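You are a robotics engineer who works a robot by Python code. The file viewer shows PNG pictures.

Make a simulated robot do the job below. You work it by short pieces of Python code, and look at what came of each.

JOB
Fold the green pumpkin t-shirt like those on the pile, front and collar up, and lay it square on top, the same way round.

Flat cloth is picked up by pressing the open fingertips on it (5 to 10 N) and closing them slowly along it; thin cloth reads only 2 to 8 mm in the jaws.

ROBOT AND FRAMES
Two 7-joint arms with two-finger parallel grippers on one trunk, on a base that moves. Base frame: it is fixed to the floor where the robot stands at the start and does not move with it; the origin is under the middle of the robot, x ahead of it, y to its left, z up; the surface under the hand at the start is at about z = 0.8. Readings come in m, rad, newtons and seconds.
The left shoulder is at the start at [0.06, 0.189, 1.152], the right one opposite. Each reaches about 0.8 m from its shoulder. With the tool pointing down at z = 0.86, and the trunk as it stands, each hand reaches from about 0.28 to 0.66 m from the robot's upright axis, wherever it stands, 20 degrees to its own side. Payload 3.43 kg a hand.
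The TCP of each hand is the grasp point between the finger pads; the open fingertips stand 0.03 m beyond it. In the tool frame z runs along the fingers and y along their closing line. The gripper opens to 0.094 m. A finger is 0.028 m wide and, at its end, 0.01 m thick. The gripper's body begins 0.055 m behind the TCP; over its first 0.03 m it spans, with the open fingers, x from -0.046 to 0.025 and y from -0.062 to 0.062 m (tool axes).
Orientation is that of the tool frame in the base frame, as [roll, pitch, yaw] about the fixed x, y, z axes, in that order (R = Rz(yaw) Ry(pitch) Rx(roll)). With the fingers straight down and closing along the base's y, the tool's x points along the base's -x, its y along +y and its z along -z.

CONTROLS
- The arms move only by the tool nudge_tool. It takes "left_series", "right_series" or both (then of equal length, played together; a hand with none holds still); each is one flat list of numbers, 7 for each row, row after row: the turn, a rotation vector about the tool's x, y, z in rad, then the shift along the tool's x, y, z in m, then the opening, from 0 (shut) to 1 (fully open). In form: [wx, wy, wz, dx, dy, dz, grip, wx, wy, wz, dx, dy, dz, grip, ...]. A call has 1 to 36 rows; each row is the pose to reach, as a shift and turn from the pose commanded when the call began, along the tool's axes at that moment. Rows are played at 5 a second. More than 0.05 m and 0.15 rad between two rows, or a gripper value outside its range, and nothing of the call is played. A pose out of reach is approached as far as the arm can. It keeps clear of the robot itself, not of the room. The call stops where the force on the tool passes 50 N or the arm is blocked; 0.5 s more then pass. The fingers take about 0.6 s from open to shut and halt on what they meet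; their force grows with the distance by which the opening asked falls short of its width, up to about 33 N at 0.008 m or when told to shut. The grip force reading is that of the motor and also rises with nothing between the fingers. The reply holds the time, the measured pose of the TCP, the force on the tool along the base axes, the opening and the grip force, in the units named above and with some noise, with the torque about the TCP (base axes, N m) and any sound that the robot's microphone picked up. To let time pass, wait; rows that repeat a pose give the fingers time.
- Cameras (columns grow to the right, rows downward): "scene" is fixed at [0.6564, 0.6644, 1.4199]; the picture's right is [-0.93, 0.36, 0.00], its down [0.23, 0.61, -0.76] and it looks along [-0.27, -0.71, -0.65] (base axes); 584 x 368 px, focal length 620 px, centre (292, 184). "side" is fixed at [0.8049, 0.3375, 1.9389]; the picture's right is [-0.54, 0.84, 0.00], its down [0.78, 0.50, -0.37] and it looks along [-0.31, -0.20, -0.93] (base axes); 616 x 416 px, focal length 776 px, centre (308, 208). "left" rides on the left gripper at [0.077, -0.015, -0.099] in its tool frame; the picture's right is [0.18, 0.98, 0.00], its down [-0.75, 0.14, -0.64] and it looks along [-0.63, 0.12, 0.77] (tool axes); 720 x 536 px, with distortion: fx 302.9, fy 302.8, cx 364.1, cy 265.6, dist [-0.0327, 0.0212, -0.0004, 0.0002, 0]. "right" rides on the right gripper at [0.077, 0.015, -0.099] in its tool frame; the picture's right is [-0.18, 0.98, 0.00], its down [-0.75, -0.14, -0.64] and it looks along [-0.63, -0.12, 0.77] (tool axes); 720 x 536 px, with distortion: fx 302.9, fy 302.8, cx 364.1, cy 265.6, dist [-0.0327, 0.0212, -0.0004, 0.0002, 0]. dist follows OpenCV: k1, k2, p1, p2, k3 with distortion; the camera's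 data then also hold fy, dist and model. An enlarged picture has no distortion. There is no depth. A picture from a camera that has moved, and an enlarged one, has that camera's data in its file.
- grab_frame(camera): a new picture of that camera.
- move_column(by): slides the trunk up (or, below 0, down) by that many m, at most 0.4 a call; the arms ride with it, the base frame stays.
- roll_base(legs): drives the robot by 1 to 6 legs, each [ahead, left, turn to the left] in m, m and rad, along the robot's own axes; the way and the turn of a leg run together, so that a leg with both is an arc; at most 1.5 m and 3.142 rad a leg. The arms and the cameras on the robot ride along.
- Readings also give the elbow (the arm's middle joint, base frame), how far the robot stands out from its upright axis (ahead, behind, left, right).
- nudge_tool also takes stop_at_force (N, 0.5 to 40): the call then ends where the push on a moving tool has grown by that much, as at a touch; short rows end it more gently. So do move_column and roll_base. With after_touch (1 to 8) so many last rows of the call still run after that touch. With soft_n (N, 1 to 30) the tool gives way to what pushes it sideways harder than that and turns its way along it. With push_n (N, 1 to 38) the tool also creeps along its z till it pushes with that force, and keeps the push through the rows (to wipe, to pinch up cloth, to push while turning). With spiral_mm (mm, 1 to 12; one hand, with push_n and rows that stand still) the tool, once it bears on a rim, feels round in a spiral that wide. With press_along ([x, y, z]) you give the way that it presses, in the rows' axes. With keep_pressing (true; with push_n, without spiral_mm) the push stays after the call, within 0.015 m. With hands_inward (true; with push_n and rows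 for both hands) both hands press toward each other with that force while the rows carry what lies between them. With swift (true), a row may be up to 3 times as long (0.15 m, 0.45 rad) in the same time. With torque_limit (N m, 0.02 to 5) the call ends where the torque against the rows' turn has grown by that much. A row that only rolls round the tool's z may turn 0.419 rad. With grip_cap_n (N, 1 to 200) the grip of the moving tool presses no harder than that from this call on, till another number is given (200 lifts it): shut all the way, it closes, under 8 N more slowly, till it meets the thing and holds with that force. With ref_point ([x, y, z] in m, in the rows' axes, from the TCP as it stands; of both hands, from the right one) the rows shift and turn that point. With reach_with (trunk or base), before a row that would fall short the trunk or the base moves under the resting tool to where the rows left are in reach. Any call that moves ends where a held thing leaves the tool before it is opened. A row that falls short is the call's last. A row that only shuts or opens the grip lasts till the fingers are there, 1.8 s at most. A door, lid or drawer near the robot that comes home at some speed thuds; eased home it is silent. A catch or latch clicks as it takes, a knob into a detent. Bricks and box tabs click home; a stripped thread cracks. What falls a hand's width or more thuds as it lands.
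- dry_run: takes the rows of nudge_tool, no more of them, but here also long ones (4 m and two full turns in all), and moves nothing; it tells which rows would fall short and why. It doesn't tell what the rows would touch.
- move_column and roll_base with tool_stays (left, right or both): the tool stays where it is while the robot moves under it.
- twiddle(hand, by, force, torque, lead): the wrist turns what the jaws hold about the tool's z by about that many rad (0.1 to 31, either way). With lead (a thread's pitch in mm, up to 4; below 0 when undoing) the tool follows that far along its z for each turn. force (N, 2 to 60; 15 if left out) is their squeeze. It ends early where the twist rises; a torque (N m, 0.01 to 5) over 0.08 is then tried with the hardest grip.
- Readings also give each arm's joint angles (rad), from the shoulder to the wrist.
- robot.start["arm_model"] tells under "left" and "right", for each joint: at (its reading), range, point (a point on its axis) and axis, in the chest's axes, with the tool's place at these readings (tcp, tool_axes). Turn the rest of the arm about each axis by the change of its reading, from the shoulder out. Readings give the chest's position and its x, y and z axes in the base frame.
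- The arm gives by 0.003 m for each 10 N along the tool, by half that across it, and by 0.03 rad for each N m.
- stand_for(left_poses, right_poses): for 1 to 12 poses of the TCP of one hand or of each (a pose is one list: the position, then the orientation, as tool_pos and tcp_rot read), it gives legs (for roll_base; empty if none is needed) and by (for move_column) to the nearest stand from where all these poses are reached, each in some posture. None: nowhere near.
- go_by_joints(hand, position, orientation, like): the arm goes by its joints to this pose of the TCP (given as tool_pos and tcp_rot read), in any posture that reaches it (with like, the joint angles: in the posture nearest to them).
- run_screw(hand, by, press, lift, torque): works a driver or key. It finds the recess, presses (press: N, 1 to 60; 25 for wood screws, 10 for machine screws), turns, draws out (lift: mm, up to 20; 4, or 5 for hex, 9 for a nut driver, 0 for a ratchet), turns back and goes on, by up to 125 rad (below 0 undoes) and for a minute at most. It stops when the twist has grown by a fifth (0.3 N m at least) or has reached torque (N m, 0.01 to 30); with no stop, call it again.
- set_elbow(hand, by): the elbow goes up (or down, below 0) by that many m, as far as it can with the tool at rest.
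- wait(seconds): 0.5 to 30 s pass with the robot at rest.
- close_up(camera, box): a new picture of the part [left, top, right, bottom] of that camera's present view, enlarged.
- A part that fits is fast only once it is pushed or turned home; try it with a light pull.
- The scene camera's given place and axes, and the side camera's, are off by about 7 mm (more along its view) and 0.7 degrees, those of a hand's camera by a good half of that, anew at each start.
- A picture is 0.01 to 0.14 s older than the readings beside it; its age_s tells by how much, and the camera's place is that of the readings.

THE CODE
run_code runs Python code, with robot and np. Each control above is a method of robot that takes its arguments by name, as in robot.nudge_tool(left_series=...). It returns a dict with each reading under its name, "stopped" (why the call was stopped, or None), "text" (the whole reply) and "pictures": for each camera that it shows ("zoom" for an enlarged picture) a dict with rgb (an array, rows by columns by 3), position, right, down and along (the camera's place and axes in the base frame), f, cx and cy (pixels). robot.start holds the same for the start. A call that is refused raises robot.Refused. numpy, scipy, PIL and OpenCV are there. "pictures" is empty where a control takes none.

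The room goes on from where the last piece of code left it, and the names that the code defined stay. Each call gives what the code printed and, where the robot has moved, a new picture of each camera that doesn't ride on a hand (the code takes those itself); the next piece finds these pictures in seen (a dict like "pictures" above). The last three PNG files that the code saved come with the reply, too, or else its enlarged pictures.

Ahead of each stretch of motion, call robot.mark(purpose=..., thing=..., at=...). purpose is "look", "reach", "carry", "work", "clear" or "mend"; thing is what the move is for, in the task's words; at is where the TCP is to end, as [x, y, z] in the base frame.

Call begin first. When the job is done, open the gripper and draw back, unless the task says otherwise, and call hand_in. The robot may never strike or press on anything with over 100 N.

Request:
begin()

```text
The code runs in /workdir/runs/start0.
time_s: 0.0
left_tool_pos: [0.3594, 0.2992, 1.1167]
left_tcp_rot: [-3.142, -0.009, 3.138]
left_contact_force: [0.0, 0.0, 0.0]
left_wrist_torque: [0.0, 0.0, 0.0]
left_opening: 0.0941
left_grasp_force: 0.1
left_joint angles: [0.349, 0.038, 0.225, 1.941, -0.005, 0.944, -0.351]
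left_elbow: [0.136, 0.217, 1.4551]
right_tool_pos: [0.3506, -0.0036, 1.0403]
right_tcp_rot: [-3.136, 0.002, 3.138]
right_contact_force: [0.0, 0.0, 0.0]
right_wrist_torque: [0.0, 0.0, 0.0]
right_opening: 0.0941
right_grasp_force: 0.0
right_joint angles: [-0.571, 0.197, 0.325, 1.908, -0.007, 0.712, 0.579]
right_elbow: [0.178, -0.1131, 1.428]
trunk travel left (down, up): [-0.724, 0.266]
robot x, y, heading: [-0.0001, 0.0011, -0.001]
stands out: [0.41, 0.23, 0.36, 0.28]
chest position: [0.0011, 0.0009, 1.1516]
chest axes: [[1.0, 0.0, -0.001], [0.0, 1.0, -0.0007], [0.001, 0.0007, 1.0]]
at 0 s; pictures: scene, side
```

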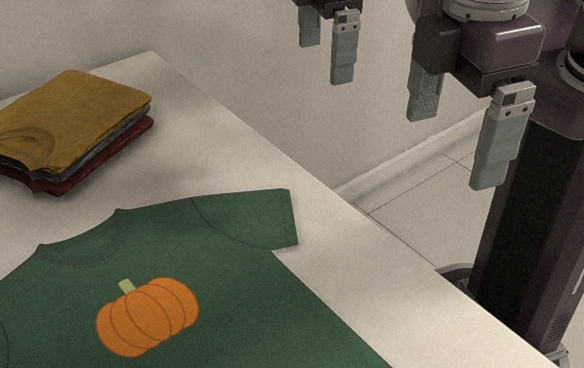

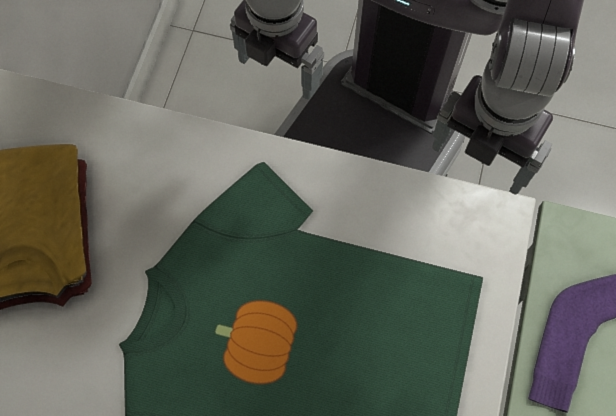

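```python
import numpy as np, cv2, os, json
from PIL import Image
print(robot.start.keys())
for k,v in robot.start.items():
    if k not in('pictures','text'): print(k, v)
P={}
for c in ['scene','side','left','right']:
    r=robot.grab_frame(camera=c)
    p=r['pictures'][c]; P[c]=p
    print(c,{k:v for k,v in p.items() if k!='rgb'})
    Image.fromarray(p['rgb']).save(f'{c}0.png')
print(os.getcwd())
```

```text
dict_keys(['stopped', 'text', 'time_s', 'left_tool_pos', 'left_tcp_rot', 'left_contact_force', 'left_wrist_torque', 'left_opening', 'left_grasp_force', 'left_joint angles', 'left_elbow', 'right_tool_pos', 'right_tcp_rot', 'right_contact_force', 'right_wrist_torque', 'right_opening', 'right_grasp_force', 'right_joint angles', 'right_elbow', 'trunk travel left (down, up)', 'robot x, y, heading', 'stands out', 'chest position', 'chest axes', 'pictures', 'arm_model'])
stopped None
time_s 0.0
left_tool_pos [0.3594, 0.2992, 1.1167]
left_tcp_rot [-3.142, -0.009, 3.138]
left_contact_force [0.0, 0.0, 0.0]
left_wrist_torque [0.0, 0.0, 0.0]
left_opening 0.0941
left_grasp_force 0.1
left_joint angles [0.349, 0.038, 0.225, 1.941, -0.005, 0.944, -0.351]
left_elbow [0.136, 0.217, 1.4551]
right_tool_pos [0.3506, -0.0036, 1.0403]
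right_tcp_rot [-3.136, 0.002, 3.138]
right_contact_force [0.0, 0.0, 0.0]
right_wrist_torque [0.0, 0.0, 0.0]
right_opening 0.0941
right_grasp_force 0.0
right_joint angles [-0.571, 0.197, 0.325, 1.908, -0.007, 0.712, 0.579]
right_elbow [0.178, -0.1131, 1.428]
trunk travel left (down, up) [-0.724, 0.266]
robot x, y, heading [-0.0001, 0.0011, -0.001]
stands out [0.41, 0.23, 0.36, 0.28]
chest position [0.0011, 0.0009, 1.1516]
chest axes [[1.0, 0.0, -0.001], [0.0, 1.0, -0.0007], [0.001, 0.0007, 1.0]]
arm_model {'left': {'at': [0.34959, 0.0377, 0.22585, 1.94133, -0.00471, 0.94387, -0.35029], 'range': [[-2.25147, 2.25147], [-0.31416, 2.70526], [-0.45379, 1.65806], [0.03491, 2.56563], [-2.86234, 2.86234], [-2.00713, 0.95993], [-3.00197, 3.00197]], 'point': [[0.059, 0.188, -0.0994], [0.0589, 0.188, 0.0006], [0.0643, 0.1899, 0.1593], [0.1345, 0.2154, 0.3036], [0.2194, 0.2464, 0.2804], [0.3587, 0.2972, 0.1716], [0.3582, 0.2973, 0.1016]], 'axis': [[-0.001, -0.0007, 1.0], [-0.3426, 0.9395, 0.0004], [-0.3426, 0.9395, 0.0004], [-0.3426, 0.9395, 0.0004], [-0.7575, -0.2764, 0.5915], [-0.34, 0.9404, 0.0041], [0.0071, -0.0018, 1.0]], 'slides': [False, False, False, False, False, False, False], 'tcp': [0.3572, 0.2976, -0.0334], 'tool_axes': [[-1.0, 0.0034, 0.0071], [0.0034, 1.0, 0.0018], [-0.0071, 0.0018, -1.0]]}, 'right': {'at': [-0.57055, 0.19652, 0.32481, 1.90799, -0.00698, 0.71192, 0.5791], 'range': [[-2.25147, 2.25147], [-0.31416, 2.70526], [-0.45379, 1.65806], [0.03491, 2.56563], [-2.86234, 2.86234], [-2.00713, 0.95993], [-3.00197, 3.00197]], 'point': [[0.059, -0.1896, -0.0997], [0.0589, -0.1897, 0.0003], [0.0848, -0.1731, 0.1561], [0.1766, -0.1142, 0.2766], [0.2463, -0.0695, 0.2338], [0.3476, -0.0044, 0.0948], [0.3479, -0.0046, 0.0248]], 'axis': [[0.001, 0.0007, -1.0], [-0.54, 0.8416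, 0.0001], [-0.54, 0.8416, 0.0001], [-0.54, 0.8416, 0.0001], [0.5507, 0.3535, -0.7561], [-0.5445, 0.8387, -0.0045], [0.0038, -0.0029, -1.0]], 'slides': [False, False, False, False, False, False, False], 'tcp': [0.3484, -0.005, -0.1102], 'tool_axes': [[-1.0, 0.0032, -0.0038], [0.0032, 1.0, -0.0029], [0.0038, -0.0029, -1.0]]}}
scene {'position': array([0.6564, 0.6644, 1.4199]), 'right': array([-0.934 ,  0.3572,  0.    ]), 'down': array([ 0.2332,  0.6099, -0.7574]), 'along': array([-0.2706, -0.7074, -0.6529]), 'f': 619.7, 'cx': 292.0, 'cy': 184.0, 'age_s': 0.082}
side {'position': array([0.8049, 0.3375, 1.9389]), 'right': array([-0.5389,  0.8424,  0.    ]), 'down': array([ 0.7829,  0.5008, -0.3692]), 'along': array([-0.311 , -0.1989, -0.9294]), 'f': 776.3, 'cx': 308.0, 'cy': 208.0, 'age_s': 0.073}
left {'position': array([0.2825, 0.2859, 1.2174]), 'right': array([-0.1823,  0.9832,  0.0015]), 'down': array([0.7597, 0.1398, 0.635 ]), 'along': array([ 0.6242,  0.1169, -0.7725]), 'f': 302.9, 'cx': 364.1, 'cy': 265.6, 'fy': 302.8, 'dist': array([-0.0327,  0.0212, -0.0004,  0.0002,  0.    ]), 'model': 'radial', 'age_s': 0.084}
right {'position': array([0.2736, 0.0115, 1.1387]), 'right': array([ 0.1859,  0.9826, -0.0041]), 'down': array([ 0.7523, -0.1395,  0.6439]), 'along': array([ 0.6321, -0.1227, -0.7651]), 'f': 302.9, 'cx': 364.1, 'cy': 265.6, 'fy': 302.8, 'dist': array([-0.0327,  0.0212, -0.0004,  0.0002,  0.    ]), 'model': 'radial', 'age_s': 0.093}
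/workdir/runs/start0
at 0 s; pictures: side0.png, left0.png, right0.png
```

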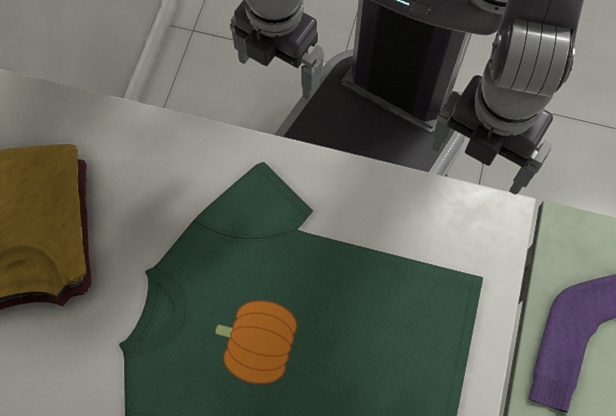

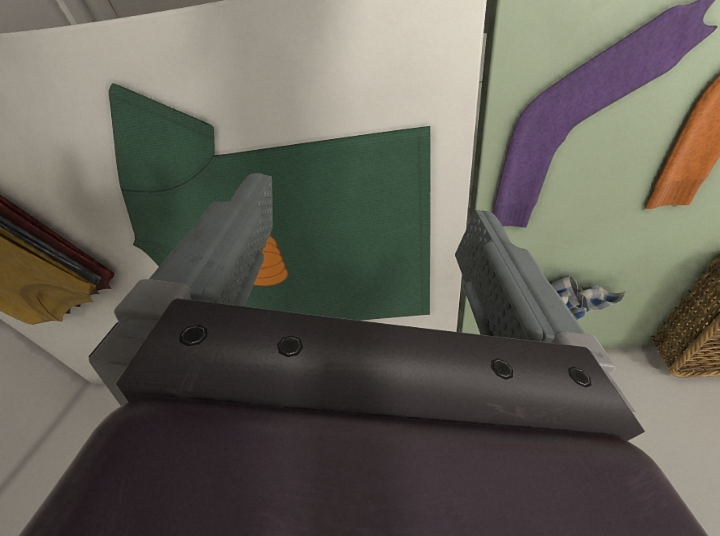

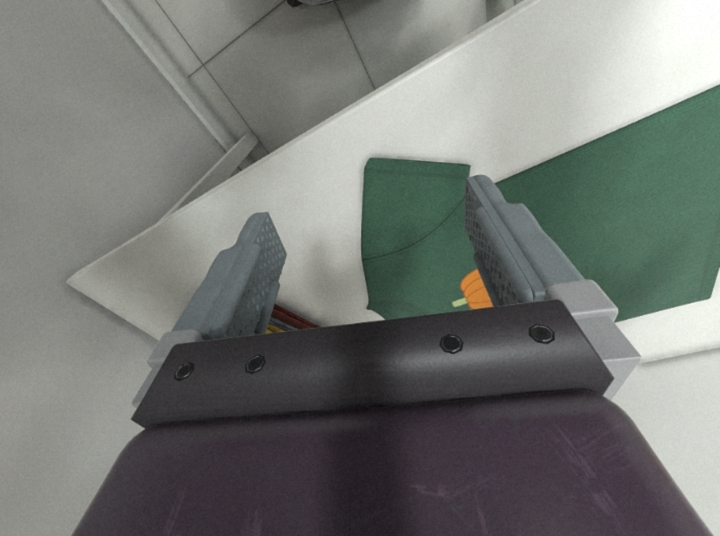

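```python
def proj(p, X):
    X=np.asarray(X,float); d=X-p['position']
    x=d@p['right']; y=d@p['down']; z=d@p['along']
    x=x/z; y=y/z
    if 'dist' in p and p.get('dist') is not None:
        k1,k2,p1,p2,k3=p['dist']; r2=x*x+y*y
        rad=1+k1*r2+k2*r2*r2+k3*r2**3
        x,y=x*rad+2*p1*x*y+p2*(r2+2*x*x), y*rad+p1*(r2+2*y*y)+2*p2*x*y
    u=p['f']*x+p['cx']; v=p.get('fy',p['f'])*y+p['cy']
    u=np.where(z>0.02,u,-1e4)
    return np.stack([u,v],-1)
def ray(p,uv):
    u,v=uv
    x=(u-p['cx'])/p['f']; y=(v-p['cy'])/p.get('fy',p['f'])
    if 'dist' in p and p.get('dist') is not None:
        K=np.array([[p['f'],0,p['cx']],[0,p.get('fy',p['f']),p['cy']],[0,0,1]])
        x,y=cv2.undistortPoints(np.array([[[u,v]]],float),K,np.array(p['dist']))[0,0]
    d=p['right']*x+p['down']*y+p['along']
    return d/np.linalg.norm(d)
def hit(p,uv,z=0.8):
    d=ray(p,uv); t=(z-p['position'][2])/d[2]
    return p['position']+t*d
def tri(obs):
    A=np.zeros((3,3));b=np.zeros(3)
    for p,uv in obs:
        d=ray(p,uv); M=np.eye(3)-np.outer(d,d); A+=M; b+=M@p['position']
    X=np.linalg.solve(A,b)
    res=[np.linalg.norm(np.cross(X-p['position'],ray(p,uv))) for p,uv in obs]
    return X,res
def ortho(p,z=0.8,xr=(0.15,1.2),yr=(-0.7,0.7),s=700,grid=True):
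    # image: up = +x, left = +y
    H=int((xr[1]-xr[0])*s);W=int((yr[1]-yr[0])*s)
    xs=xr[1]-(np.arange(H)+.5)/s; ys=yr[1]-(np.arange(W)+.5)/s
    X=np.stack([np.repeat(xs[:,None],W,1),np.repeat(ys[None],H,0),np.full((H,W),z)],-1)
    uv=proj(p,X).astype(np.float32)
    im=cv2.remap(np.ascontiguousarray(p['rgb']),uv[...,0],uv[...,1],cv2.INTER_CUBIC)
    if grid:
        im=im.copy()
        for x in np.arange(np.ceil(xr[0]*10)/10,xr[1],0.1):
            r=int((xr[1]-x)*s); 
            ov=im.copy(); cv2.line(ov,(0,r),(W,r),(0,255,255),1); im=cv2.addWeighted(ov,.3,im,.7,0); cv2.putText(im,f'{x:.1f}',(2,r-2),0,0.4,(255,0,0),1)
        for y in np.arange(np.ceil(yr[0]*10)/10,yr[1],0.1):
            c=int((yr[1]-y)*s); ov=im.copy(); cv2.line(ov,(c,0),(c,H),(0,255,255),1); im=cv2.addWeighted(ov,.3,im,.7,0); cv2.putText(im,f'{y:.1f}',(c+2,12),0,0.4,(255,0,0),1)
    return im
def save(im,n): Image.fromarray(im).save(n)
print('sleeve near corner',tri([(P['scene'],(288,189)),(P['side'],(263,162)),(P['left'],(113,83)),(P['right'],(369,157))]))
print('sleeve corner 2',tri([(P['scene'],(298,244)),(P['side'],(313,211)),(P['left'],(214,126)),(P['right'],(470,165))]))
print('hem corner',tri([(P['side'],(483,277)),(P['left'],(430,126))]))
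print('neck',tri([(P['scene'],(117,208)),(P['side'],(146,271)),(P['left'],(134,245)),(P['right'],(367,308))]))
for c in ['scene','side','left']:
    save(ortho(P[c]),f'o_{c}.png')
```

```text
sleeve near corner (array([ 0.39940959, -0.00939634,  0.79070674]), [np.float64(0.005828899369770835), np.float64(0.007477271165796851), np.float64(0.003421247528201351), np.float64(0.0017493160061951033)])
sleeve corner 2 (array([0.42834872, 0.10605548, 0.79261607]), [np.float64(0.0056737505042767184), np.float64(0.007697866184606523), np.float64(0.0046187228841574595), np.float64(0.0022905789304436103)])
hem corner (array([0.37422686, 0.3845346 , 0.8026792 ]), [np.float64(0.005454542269590619), np.float64(0.005454542269590602)])
neck (array([ 0.65187291, -0.05615285,  0.79389449]), [np.float64(0.0065464675441415585), np.float64(0.00914971619560367), np.float64(0.004858639757250057), np.float64(0.00046466925522967303)])
at 0 s; pictures: o_scene.png, o_side.png, o_left.png
```

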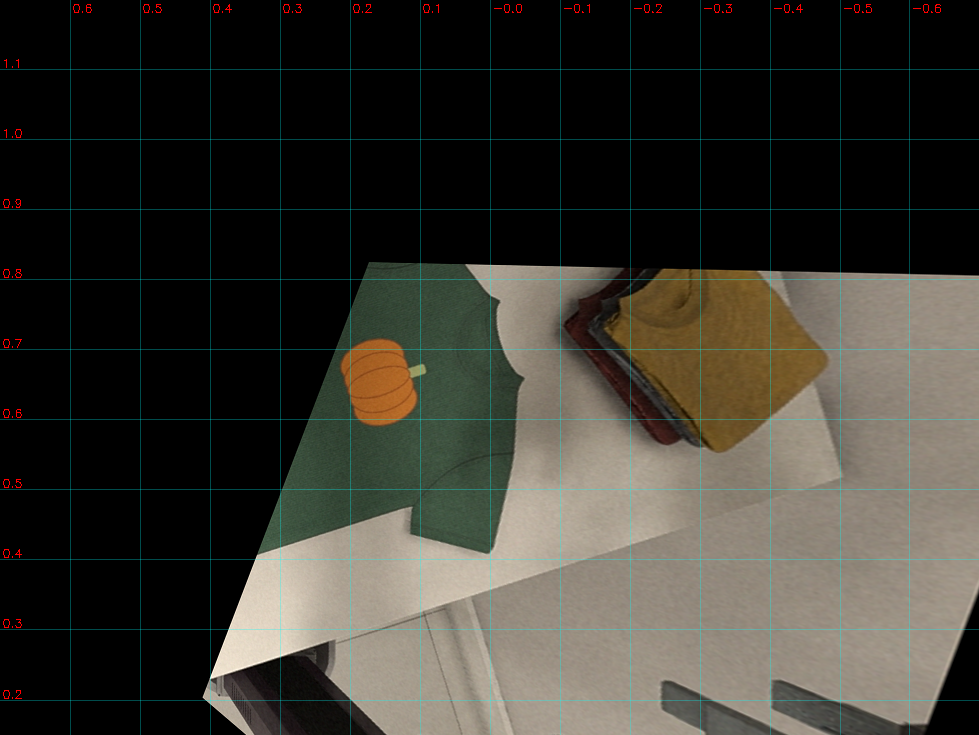

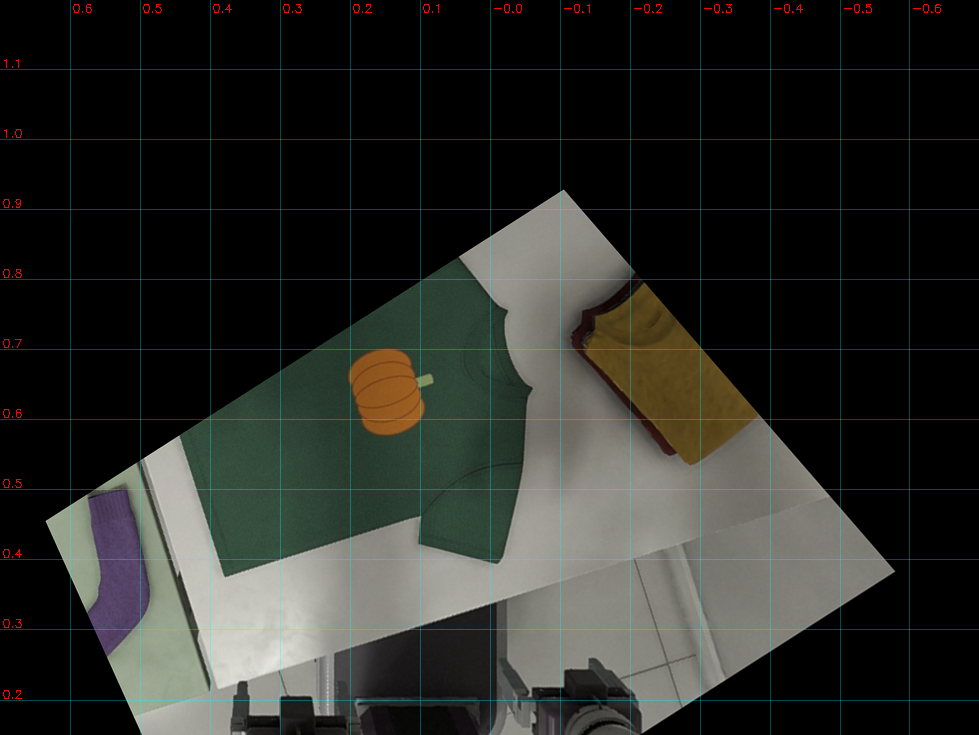

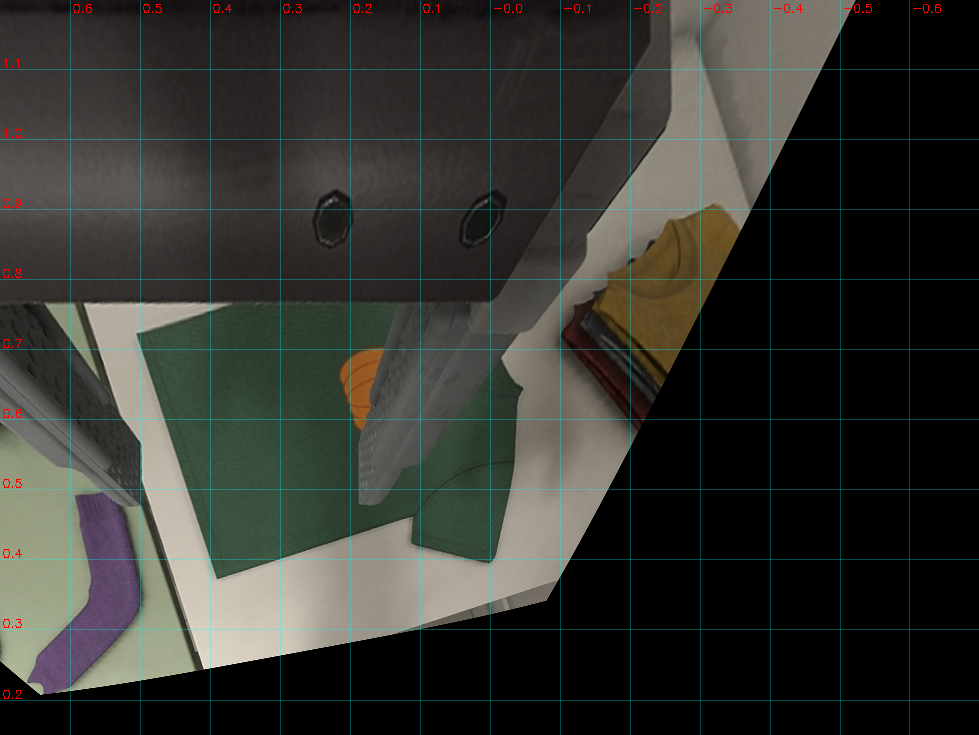

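```python
Z={}
r=robot.close_up(camera='scene',box=[0,55,180,210]); Z['scene_pile']=r['pictures']['zoom']; save(Z['scene_pile']['rgb'],'z1.png')
r=robot.close_up(camera='side',box=[0,130,150,320]); Z['side_pile']=r['pictures']['zoom']; save(Z['side_pile']['rgb'],'z2.png')
r=robot.close_up(camera='left',box=[0,180,160,340]); Z['left_pile']=r['pictures']['zoom']; save(Z['left_pile']['rgb'],'z3.png')
for k in Z: print(k,Z[k]['rgb'].shape,{a:b for a,b in Z[k].items() if a!='rgb'})
```

```text
scene_pile (368, 584, 3) {'position': array([0.6564, 0.6644, 1.4199]), 'right': array([-0.934 ,  0.3572,  0.    ]), 'down': array([ 0.2332,  0.6099, -0.7574]), 'along': array([-0.2706, -0.7074, -0.6529]), 'f': 1471.3, 'cx': 693.3, 'cy': 306.3, 'age_s': 0.082}
side_pile (416, 616, 3) {'position': array([0.8049, 0.3375, 1.9389]), 'right': array([-0.5389,  0.8424,  0.    ]), 'down': array([ 0.7829,  0.5008, -0.3692]), 'along': array([-0.311 , -0.1989, -0.9294]), 'f': 1699.6, 'cx': 674.4, 'cy': 170.8, 'age_s': 0.073}
left_pile (540, 720, 3) {'position': array([0.2825, 0.2859, 1.2174]), 'right': array([-0.1823,  0.9832,  0.0015]), 'down': array([0.7597, 0.1398, 0.635 ]), 'along': array([ 0.6242,  0.1169, -0.7725]), 'f': 1009.6, 'cx': 1226.1, 'cy': 288.4, 'age_s': 0.084}
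at 0 s; pictures: z1.png, z2.png, z3.png
```

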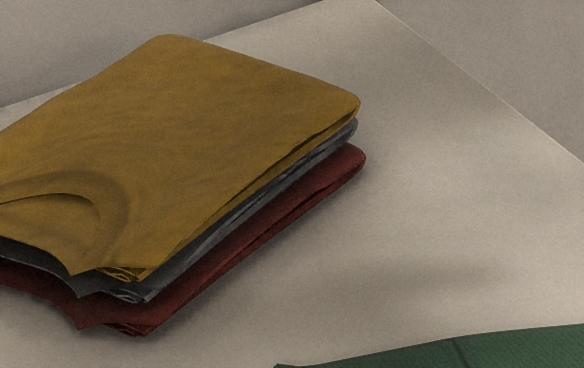

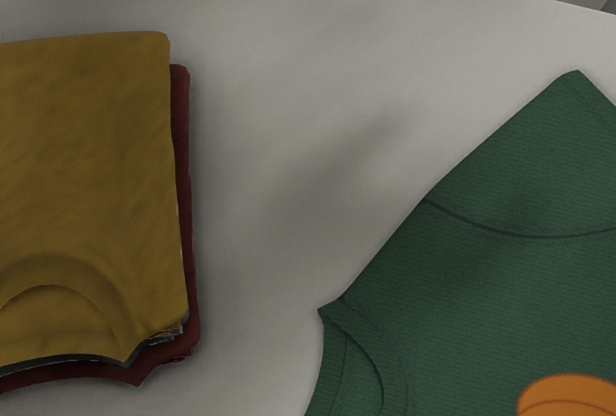

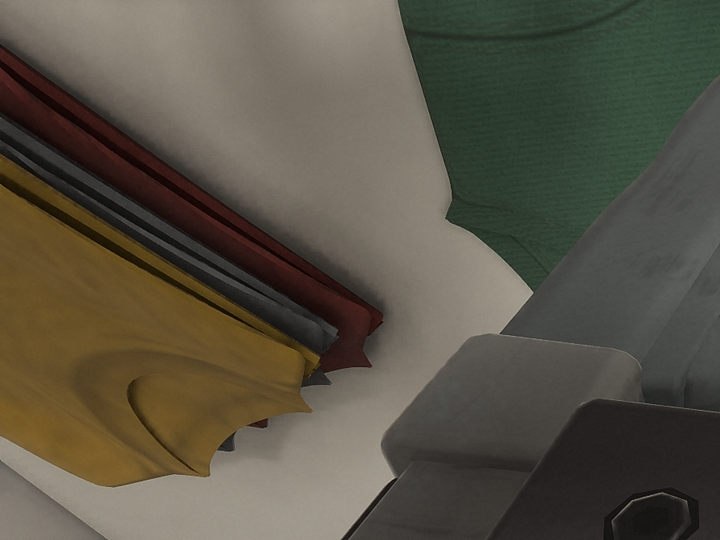

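```python
def zoom(cam,box,name=None):
    r=robot.close_up(camera=cam,box=[int(b) for b in box]); p=r['pictures']['zoom']
    if name: save(p['rgb'],name)
    return p
Z['a']=zoom('scene',[20,190,160,280],'z1.png')
Z['b']=zoom('side',[250,0,520,200],'z2.png')
Z['c']=zoom('right',[100,0,420,240],'z3.png')
```

```text
at 0 s; pictures: z1.png, z2.png, z3.png
```

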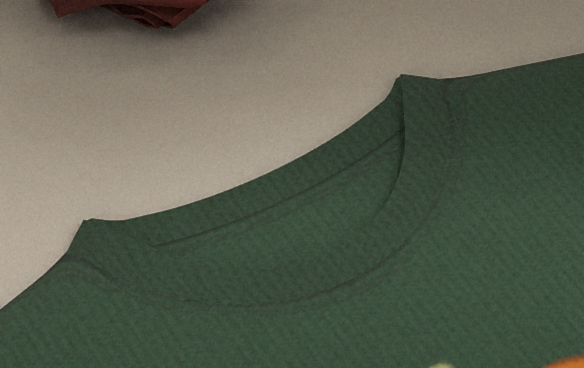

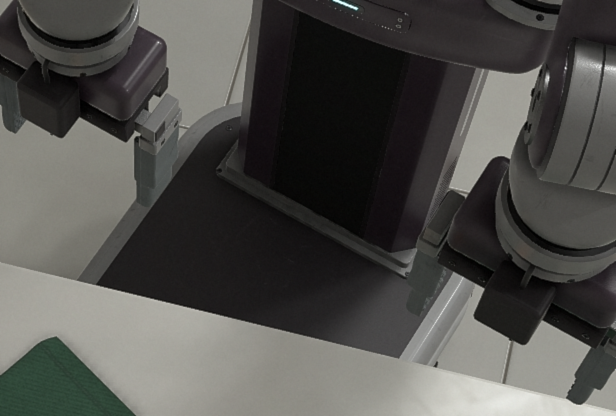

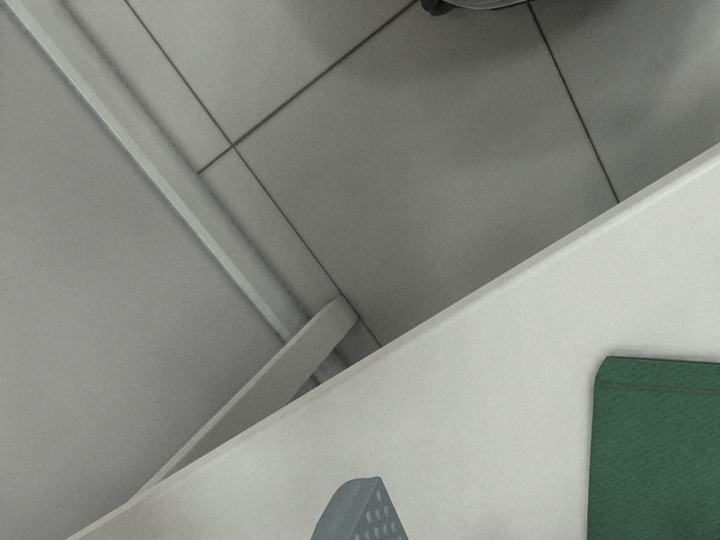

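```python
feat={
 'slv1':{'scene':(288,189),'side':(263,162),'left':(113,83),'right':(369,157)},
 'slv2':{'scene':(298,244),'side':(313,211),'left':(214,126),'right':(470,165)},
 'pit':{'scene':(272,250),'side':(298,230),'left':(214,155)},
 'hemN':{'side':(483,277),'left':(430,126)},
 'hemF':{'left':(430,315),'right':(712,298)},
 'neckN':{'scene':(117,208),'side':(146,271),'left':(134,245),'right':(367,308)},
 'neckF':{'scene':(40,243),'side':(120,345)},
 'stem':{'scene':(123,281),'side':(216,330),'right':(452,304)},
 'tabR':{'scene':(152,50),'right':(67,281)},
}
crops={}
tiles=[]
for n,d in feat.items():
    for c,uv in d.items():
        h,w=P[c]['rgb'].shape[:2]
        bw=w/6/2; bh=h/6/2
        l=int(np.clip(uv[0]-bw,0,w-2*bw-1)); t=int(np.clip(uv[1]-bh,0,h-2*bh-1))
        z=zoom(c,[l,t,l+2*bw,t+2*bh])
        X=P[c]['position']+ray(P[c],uv)
        q=proj(z,X)
        crops[(n,c)]=(z,q)
        im=cv2.getRectSubPix(np.ascontiguousarray(z['rgb']),(120,120),(float(round(q[0])),float(round(q[1]))))
        im=cv2.resize(im,(240,240),interpolation=cv2.INTER_CUBIC)
        im=np.clip(im.astype(float)*1.3,0,255).astype(np.uint8)
        cv2.drawMarker(im,(120,120),(255,0,0),cv2.MARKER_CROSS,14,1); cv2.putText(im,n+' '+c,(2,14),0,0.5,(255,255,0),1)
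        tiles.append(im)
while len(tiles)%6: tiles.append(np.zeros((240,240,3),np.uint8))
M=np.vstack([np.hstack(tiles[i:i+6]) for i in range(0,len(tiles),6)])
save(M,'m.png')
```

```text
at 0 s; pictures: m.png
```

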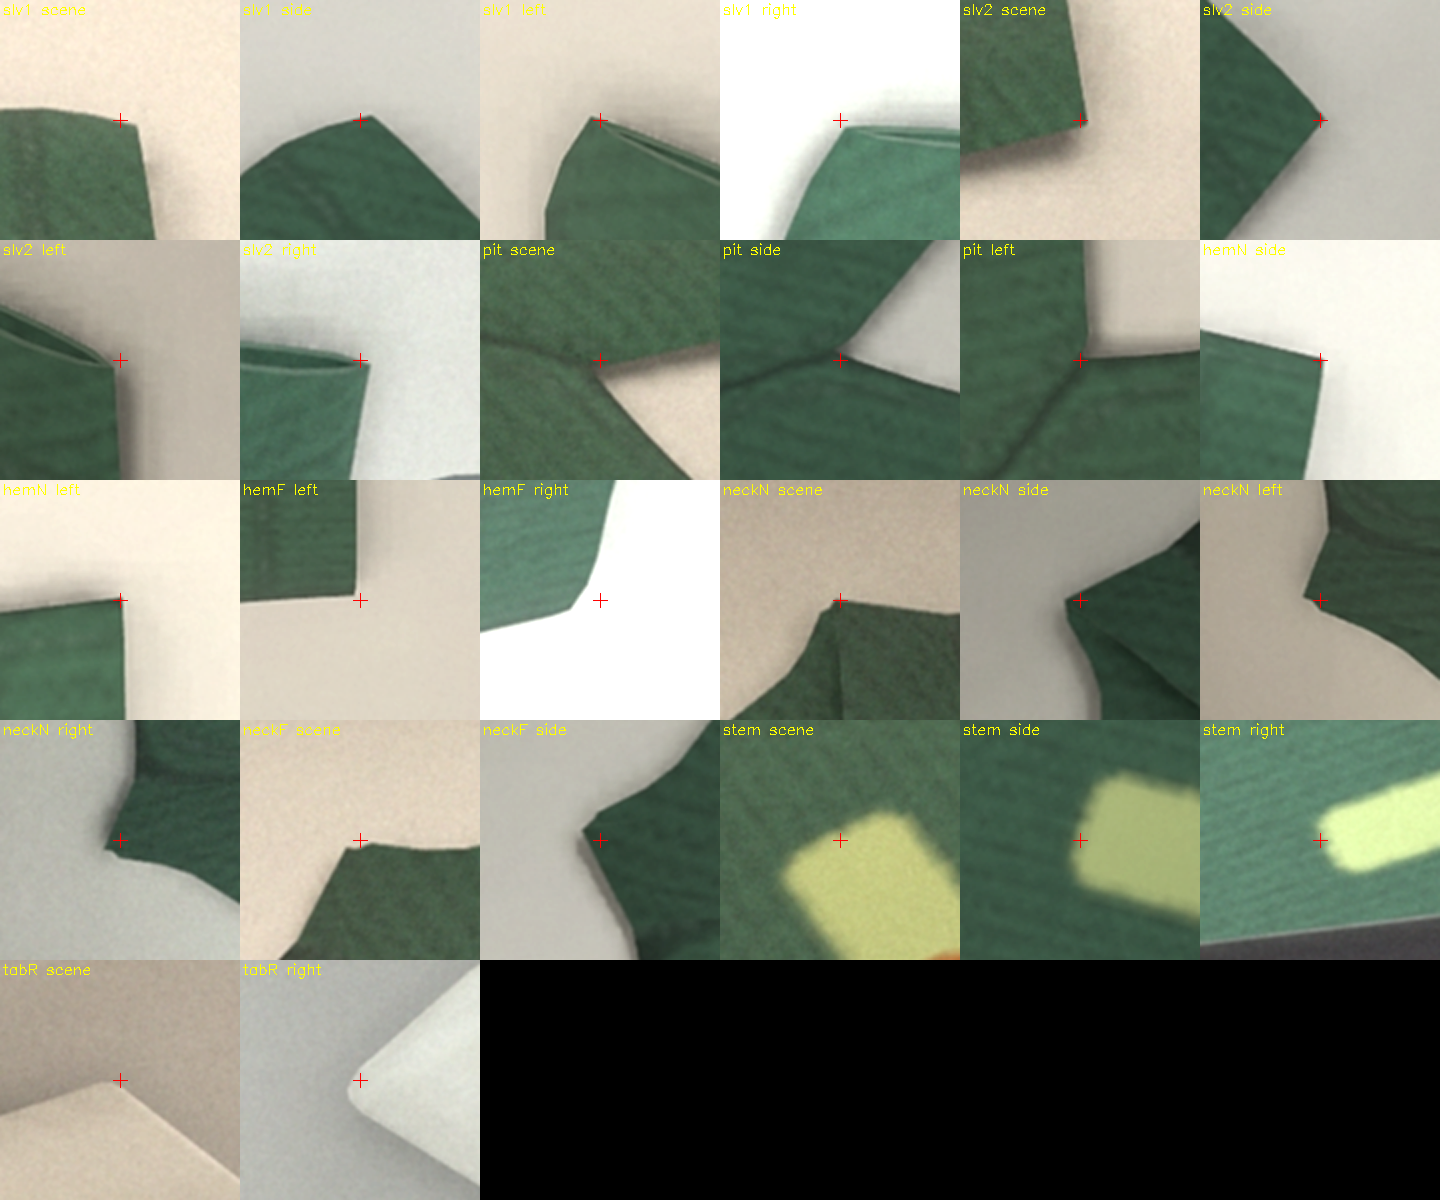

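```python
from scipy.optimize import least_squares
from scipy.spatial.transform import Rotation as Rot
pk={'slv1':{'scene':(137,125),'side':(131,116),'left':(111,117),'right':(126,127)},
'slv2':{'scene':(127,124),'side':(123,119),'left':(114,127),'right':(130,124)},
'pit':{'scene':(119,138),'side':(126,114),'left':(127,118)},
'hemN':{'side':(123,120),'left':(122,118)},
'hemF':{'left':(115,115)},
'neckN':{'scene':(113,122),'side':(105,120),'left':(104,117),'right':(105,129)},
'neckF':{'scene':(107,128),'side':(104,109)},
'stem':{'scene':(118,115),'side':(125,108),'right':(125,125)},
'tabR':{'scene':(113,120),'right':(107,132)}}
OBS=[]
for n,d in pk.items():
    for c,(a,b) in d.items():
        z,q=crops[(n,c)]
        uv=(round(q[0])+(a-120)/2, round(q[1])+(b-120)/2)
        OBS.append((n,c,z['position'],ray(z,uv)))
pile={'mN':{'scene':(73,274),'side':(124,363),'left':(312,411)},'rN':{'scene':(80,330),'side':(138,386),'left':(372,366)},
 'gN':{'scene':(77,297),'left':(331,384)},'mFold':{'scene':(359,101),'side':(166,34)},'rFold':{'scene':(365,153),'side':(187,68)}}
for n,d in pile.items():
    for c,uv in d.items():
        z=Z[c+'_pile']; OBS.append((n,c,z['position'],ray(z,uv)))
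names=list(pk)+list(pile); cams=['scene','side','left','right']
def unpack(x):
    C={c:(x[6*i:6*i+3],x[6*i+3:6*i+6]) for i,c in enumerate(cams)}
    Xs={n:x[25+3*i:28+3*i] for i,n in enumerate(names)}
    return C,x[24],Xs
def resid(x):
    C,zt,Xs=unpack(x); r=[]
    for n,c,o,d in OBS:
        dd=Rot.from_rotvec(C[c][1]).apply(d); oo=o+C[c][0]
        r+=list(np.cross(Xs[n]-oo,dd)/(0.003 if 'Fold' in n or n=='tabR' else 0.001))
    for c in cams:
        f=1 if c in('scene','side') else 0.6
        r+=list(C[c][0]/(0.005*f))+list(C[c][1]/(0.008*f))
    for n in pk: r.append((Xs[n][2]-zt-(0 if n=='tabR' else 0.003))/0.0015)
    r.append((zt-0.8)/0.01)
    return np.array(r)
x0=np.zeros(25+3*len(names)); x0[24]=0.8
for i,n in enumerate(names):
    o=[q for q in OBS if q[0]==n][0]; x0[25+3*i:28+3*i]=o[2]+o[3]*(0.8-o[2][2])/o[3][2]
s=least_squares(resid,x0); C,zt,XS=unpack(s.x)
print('cost',s.cost,'zt',zt)
for c in cams: print(c,C[c][0].round(4),np.degrees(C[c][1]).round(2))
for n in names: print(n,XS[n].round(4))
def fix(p,c):
    q=dict(p); R=Rot.from_rotvec(C[c][1])
    q['position']=p['position']+C[c][0]
    for k in('right','down','along'): q[k]=R.apply(p[k])
    return q
F={c:fix(P[c],c) for c in cams}
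print('table near edge',[hit(F['side'],uv,zt).round(3) for uv in[(0,69),(535,197)]],[hit(F['scene'],uv,zt).round(3) for uv in[(152,50),(555,367)]])
print('table right edge',hit(F['scene'],(0,100),zt).round(3),hit(F['right'],(160,338),zt).round(3))
print('table far edge',[hit(F['right'],uv,zt).round(3) for uv in[(645,362),(718,350)]], hit(F['left'],(97,384),zt).round(3))
print('leg foot',hit(fix(Z['c'],'right'),(343,296),0).round(3),hit(fix(Z['c'],'right'),(358,318),0).round(3),'skirting',hit(fix(Z['c'],'right'),(200,172),0).round(3),hit(fix(Z['c'],'right'),(50,5),0).round(3))
print('base front',[hit(fix(Z['c'],'right'),(430,14),z).round(3) for z in(0.03,0.1,0.2)])
print('column foot',[[hit(fix(Z['b'],'side'),uv,z).round(3) for uv in[(245,170),(390,252)]] for z in(0.2,0.3,0.4)])
```

```text
cost 6.8909839561190624 zt 0.7941537085787387
scene [-0.0031 -0.0029 -0.0009] [-0.02  0.47  0.01]
side [0.0021 0.0013 0.0034] [ 0.32 -0.11  0.15]
left [ 0.0021 -0.0018 -0.0017] [-0.14 -0.13 -0.23]
right [-0.0017  0.0024  0.0013] [ 0.01 -0.04  0.21]
slv1 [ 0.398  -0.0044  0.7972]
slv2 [0.4274 0.1093 0.7979]
pit [0.4657 0.1064 0.7966]
hemN [0.3769 0.3871 0.797 ]
hemF [0.7296 0.5021 0.7972]
neckN [ 0.6507 -0.0547  0.7967]
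neckF [ 0.7619 -0.0188  0.7972]
stem [0.6648 0.0893 0.7974]
tabR [ 0.5081 -0.5162  0.7941]
mN [ 0.7556 -0.1234  0.845 ]
rN [ 0.7619 -0.1216  0.8035]
gN [ 0.7579 -0.1287  0.8235]
mFold [ 0.5534 -0.2504  0.8492]
rFold [ 0.5571 -0.2406  0.8114]
table near edge [array([ 0.497, -0.48 ,  0.794]), array([0.214, 0.394, 0.794])] [array([ 0.507, -0.517,  0.794]), array([0.219, 0.392, 0.794])]
table right edge [ 0.805 -0.425  0.794] [ 0.666 -0.456  0.794]
table far edge [array([0.918, 0.482, 0.794]), array([0.893, 0.597, 0.794])] [ 1.169 -0.295  0.794]
leg foot [ 0.52  -0.448  0.   ] [ 0.557 -0.439  0.   ] skirting [ 0.322 -0.581  0.   ] [ 0.121 -0.669  0.   ]
base front [array([ 0.219, -0.189,  0.03 ]), array([ 0.222, -0.176,  0.1  ]), array([ 0.227, -0.158,  0.2  ])]
column foot [[array([-0.13 , -0.113,  0.2  ]), array([-0.128,  0.094,  0.2  ])], [array([-0.076, -0.087,  0.3  ]), array([-0.074,  0.108,  0.3  ])], [array([-0.022, -0.061,  0.4  ]), array([-0.02 ,  0.122,  0.4  ])]]
at 0 s; pictures: none, as the robot has not moved
```

```python
TH=np.radians(17.9)
U=np.array([np.cos(TH),np.sin(TH),0]); V=np.array([-np.sin(TH),np.cos(TH),0]); W=np.array([0,0,1.])
def T(p): p=np.asarray(p,float); return np.array([p[...,0]*U[0]+p[...,1]*U[1],p[...,0]*V[0]+p[...,1]*V[1],p[...,2]]).T
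def B(u,v,z): return u*U+v*V+z*W
for n in names: print(n,T(XS[n]).round(3))
for p in [[0.497,-0.48,0],[0.214,0.394,0],[0.805,-0.425,0],[0.918,0.482,0],[0.893,0.597,0],[1.169,-0.295,0],[0.52,-0.448,0],[0.322,-0.581,0],[0.121,-0.669,0]]: print(p,T(p).round(3))
def orthoT(p,z=0.797,ur=(0.28,1.1),vr=(-0.7,0.4),s=900,grid=0.1,gain=1.25):
    H=int((ur[1]-ur[0])*s);Wd=int((vr[1]-vr[0])*s)
    us=ur[1]-(np.arange(H)+.5)/s; vs=vr[1]-(np.arange(Wd)+.5)/s
    X=us[:,None,None]*U+vs[None,:,None]*V+z*W
    uv=proj(p,X).astype(np.float32)
    im=cv2.remap(np.ascontiguousarray(p['rgb']),uv[...,0],uv[...,1],cv2.INTER_CUBIC)
    im=np.clip(im*float(gain),0,255).astype(np.uint8)
    if grid: im=gridT(im,ur,vr,s,grid)
    return im
def gridT(im,ur,vr,s,grid):
    im=im.copy(); H,Wd=im.shape[:2]; ov=im.copy()
    xs=np.arange(np.ceil(ur[0]/grid)*grid,ur[1],grid); ys=np.arange(np.ceil(vr[0]/grid)*grid,vr[1],grid)
    for x in xs: r=int((ur[1]-x)*s); cv2.line(ov,(0,r),(Wd,r),(0,255,255),1)
    for y in ys: c=int((vr[1]-y)*s); cv2.line(ov,(c,0),(c,H),(0,255,255),1)
    im=cv2.addWeighted(ov,.25,im,.75,0)
    for x in xs: cv2.putText(im,f'{x:.2f}',(2,int((ur[1]-x)*s)-2),0,0.4,(255,0,0),1)
    for y in ys: cv2.putText(im,f'{y:.2f}',(int((vr[1]-y)*s)+2,12),0,0.4,(255,0,0),1)
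    return im
kw=dict(z=0.85,ur=(0.38,0.8),vr=(-0.65,-0.23),s=1200,grid=0.05,gain=1.6)
save(np.hstack([orthoT(fix(Z[c+'_pile'],c),**kw) for c in['scene','side','left']]),'z1.png')
a=orthoT(F['side'],grid=0); b=orthoT(F['scene'],grid=0); l=orthoT(F['left'],grid=0); rr=orthoT(F['right'],grid=0)
m=np.where((a.sum(2)>0)[...,None],a,np.where((b.sum(2)>0)[...,None],b,l))
save(gridT(m,(0.28,1.1),(-0.7,0.4),900,0.1),'z2.png')
save(orthoT(F['right'],ur=(0.28,1.3),vr=(-0.7,0.6),s=700),'z3.png')
```

```text
slv1 [ 0.377 -0.127  0.797]
slv2 [ 0.44  -0.027  0.798]
pit [ 0.476 -0.042  0.797]
hemN [0.478 0.253 0.797]
hemF [0.849 0.254 0.797]
neckN [ 0.602 -0.252  0.797]
neckF [ 0.719 -0.252  0.797]
stem [ 0.66  -0.119  0.797]
tabR [ 0.325 -0.647  0.794]
mN [ 0.681 -0.35   0.845]
rN [ 0.688 -0.35   0.804]
gN [ 0.682 -0.355  0.823]
mFold [ 0.45  -0.408  0.849]
rFold [ 0.456 -0.4    0.811]
[0.497, -0.48, 0] [ 0.325 -0.61   0.   ]
[0.214, 0.394, 0] [0.325 0.309 0.   ]
[0.805, -0.425, 0] [ 0.635 -0.652  0.   ]
[0.918, 0.482, 0] [1.022 0.177 0.   ]
[0.893, 0.597, 0] [1.033 0.294 0.   ]
[1.169, -0.295, 0] [ 1.022 -0.64   0.   ]
[0.52, -0.448, 0] [ 0.357 -0.586  0.   ]
[0.322, -0.581, 0] [ 0.128 -0.652  0.   ]
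[0.121, -0.669, 0] [-0.09  -0.674  0.   ]
at 0 s; pictures: z1.png, z2.png, z3.png
```

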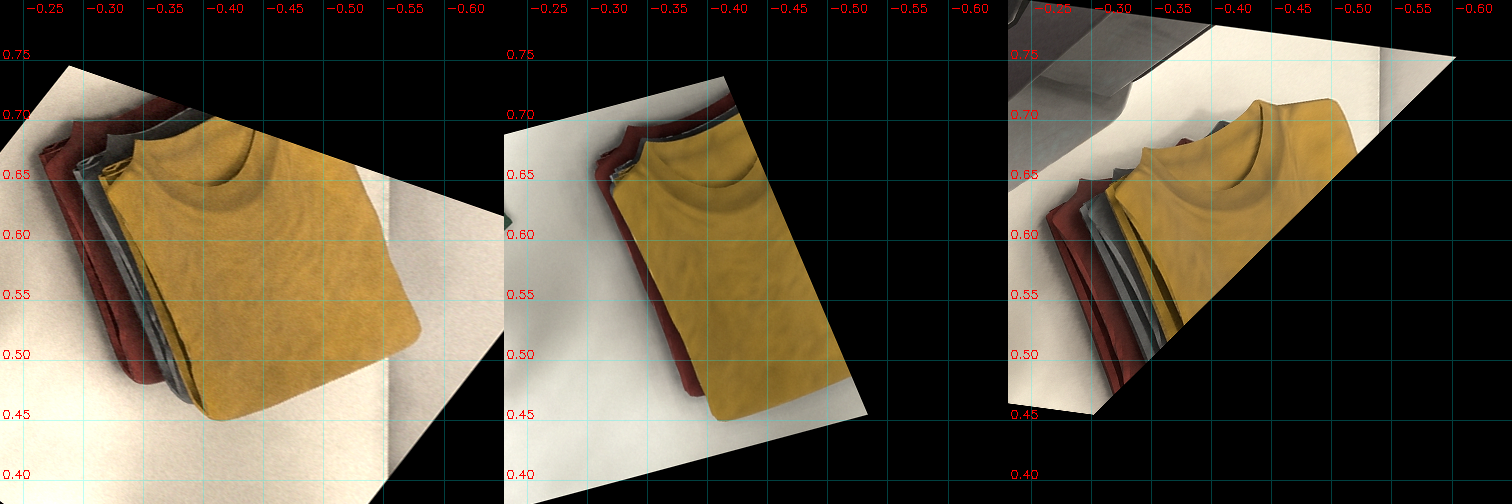

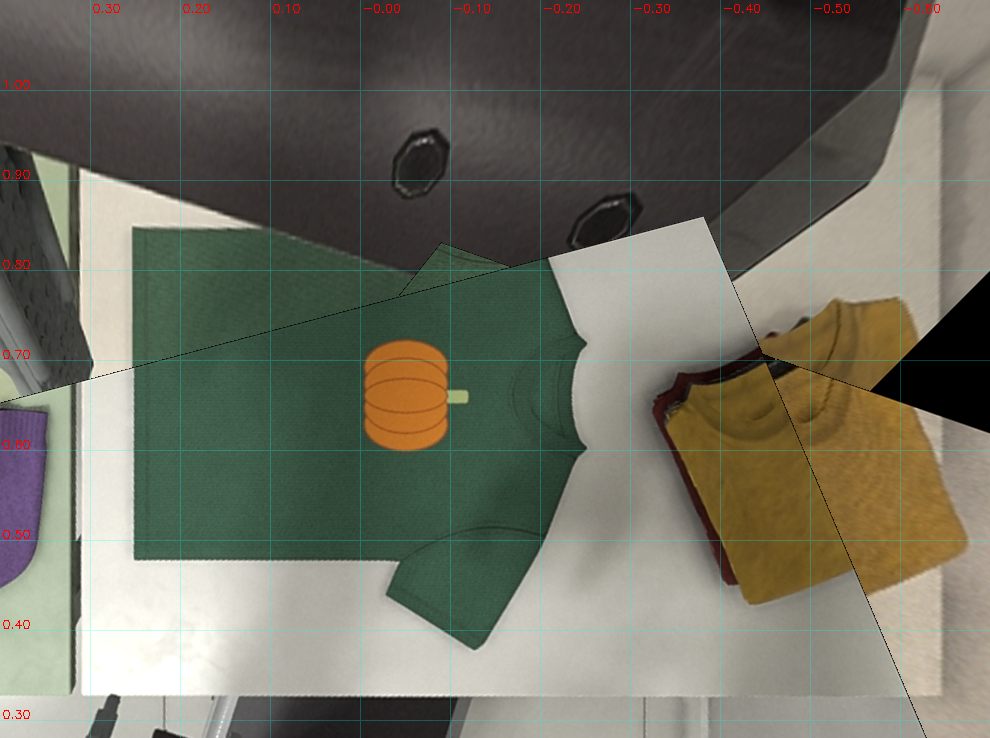

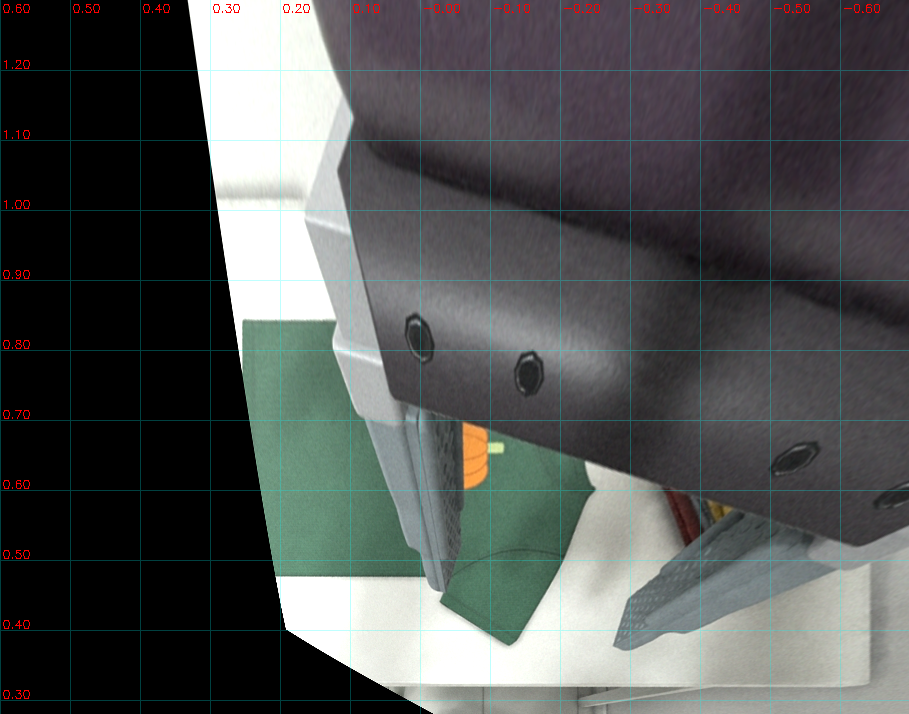

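```python
ims=[ortho(fix(Z['b'],'side'),z=0.23,xr=(-0.4,0.4),yr=(-0.4,0.4),s=600),ortho(F['scene'],z=0.2,xr=(-0.4,0.4),yr=(-0.4,0.4),s=600),ortho(F['right'],z=0.1,xr=(-0.4,0.4),yr=(-0.4,0.4),s=600)]
save(np.clip(np.hstack(ims)*1.7,0,255).astype(np.uint8),'z1.png')
z=zoom('side',[470,170,616,416]); save(np.clip(z['rgb']*1.3,0,255).astype(np.uint8),'z2.png')
z=zoom('left',[400,0,560,200]); save(np.clip(z['rgb']*1.3,0,255).astype(np.uint8),'z3.png')
AM=robot.start['arm_model']
def fk(hand,q):
    m=AM[hand]; R=np.eye(3); t=np.zeros(3); pts=[];axs=[]
    for i in range(7):
        a=np.array(m['axis'][i]); a/=np.linalg.norm(a); p=np.array(m['point'][i])
        pts.append(R@p+t); axs.append(R@a)
        Ri=Rot.from_rotvec(a*(q[i]-m['at'][i])).as_matrix()
        t=t+R@(p-Ri@p); R=R@Ri
    return R@np.array(m['tcp'])+t, R@np.array(m['tool_axes']).T, np.array(pts), np.array(axs)
def ik(hand,pos,Rm,q0=None,it=150):
    m=AM[hand]; lo,hi=np.array(m['range']).T; lo=lo+0.02; hi=hi-0.02
    q=np.array(m['at'] if q0 is None else q0,float).clip(lo+1e-4,hi-1e-4)
    qr=q.copy()
    def f(q):
        p,R,_,_=fk(hand,q)
        return np.r_[p-pos,0.2*Rot.from_matrix(R@Rm.T).as_rotvec(),0.0005*(q-qr)]
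    def J(q):
        p,R,pts,axs=fk(hand,q)
        return np.vstack([np.cross(axs,p-pts).T,0.2*axs.T,0.0005*np.eye(7)])
    s=least_squares(f,q,J,bounds=(lo,hi),max_nfev=40)
    return s.x,np.linalg.norm(s.fun[:6])
def toolR(xdir_deg,tilt=0,tiltdir_deg=0):
    # tool x heading (deg), fingers tilted by tilt deg toward heading tiltdir
    a=np.radians(xdir_deg); x=np.array([np.cos(a),np.sin(a),0]); z=np.array([0,0,-1.]); R=np.c_[x,np.cross(z,x),z]
    b=np.radians(tiltdir_deg); ax=np.cross(z,[np.cos(b),np.sin(b),0])
    return Rot.from_rotvec(ax*np.radians(tilt)).as_matrix()@R
for dz in(0,0.08,0.15):
  for z,tilt in[(0.825,0),(0.83,20),(0.83,35),(1.22,0),(1.22,20),(1.22,40)]:
    ok=[]
    for x in np.arange(0.14,0.85,0.02):
        q,e=ik('left',np.array([x,0.215,z-1.1516-dz]),toolR(90,tilt,0),[0.1,0.3,0.3,1.6,0,0.6,1.2])
        if e<0.002: ok.append(x)
    print(dz,z,tilt,(round(min(ok),2),round(max(ok),2)) if ok else None)
```

```text
0 0.825 0 (np.float64(0.14), np.float64(0.62))
0 0.83 20 (np.float64(0.22), np.float64(0.7))
0 0.83 35 (np.float64(0.38), np.float64(0.74))
0 1.22 0 None
0 1.22 20 (np.float64(0.3), np.float64(0.5))
0 1.22 40 (np.float64(0.36), np.float64(0.72))
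0.08 0.825 0 (np.float64(0.14), np.float64(0.6))
0.08 0.83 20 (np.float64(0.24), np.float64(0.68))
0.08 0.83 35 (np.float64(0.38), np.float64(0.7))
0.08 1.22 0 (np.float64(0.3), np.float64(0.3))
0.08 1.22 20 (np.float64(0.3), np.float64(0.62))
0.08 1.22 40 (np.float64(0.36), np.float64(0.76))
0.15 0.825 0 (np.float64(0.14), np.float64(0.58))
0.15 0.83 20 (np.float64(0.24), np.float64(0.58))
0.15 0.83 35 (np.float64(0.18), np.float64(0.68))
0.15 1.22 0 (np.float64(0.24), np.float64(0.5))
0.15 1.22 20 (np.float64(0.3), np.float64(0.68))
0.15 1.22 40 (np.float64(0.36), np.float64(0.78))
at 0 s; pictures: z1.png, z2.png, z3.png
```

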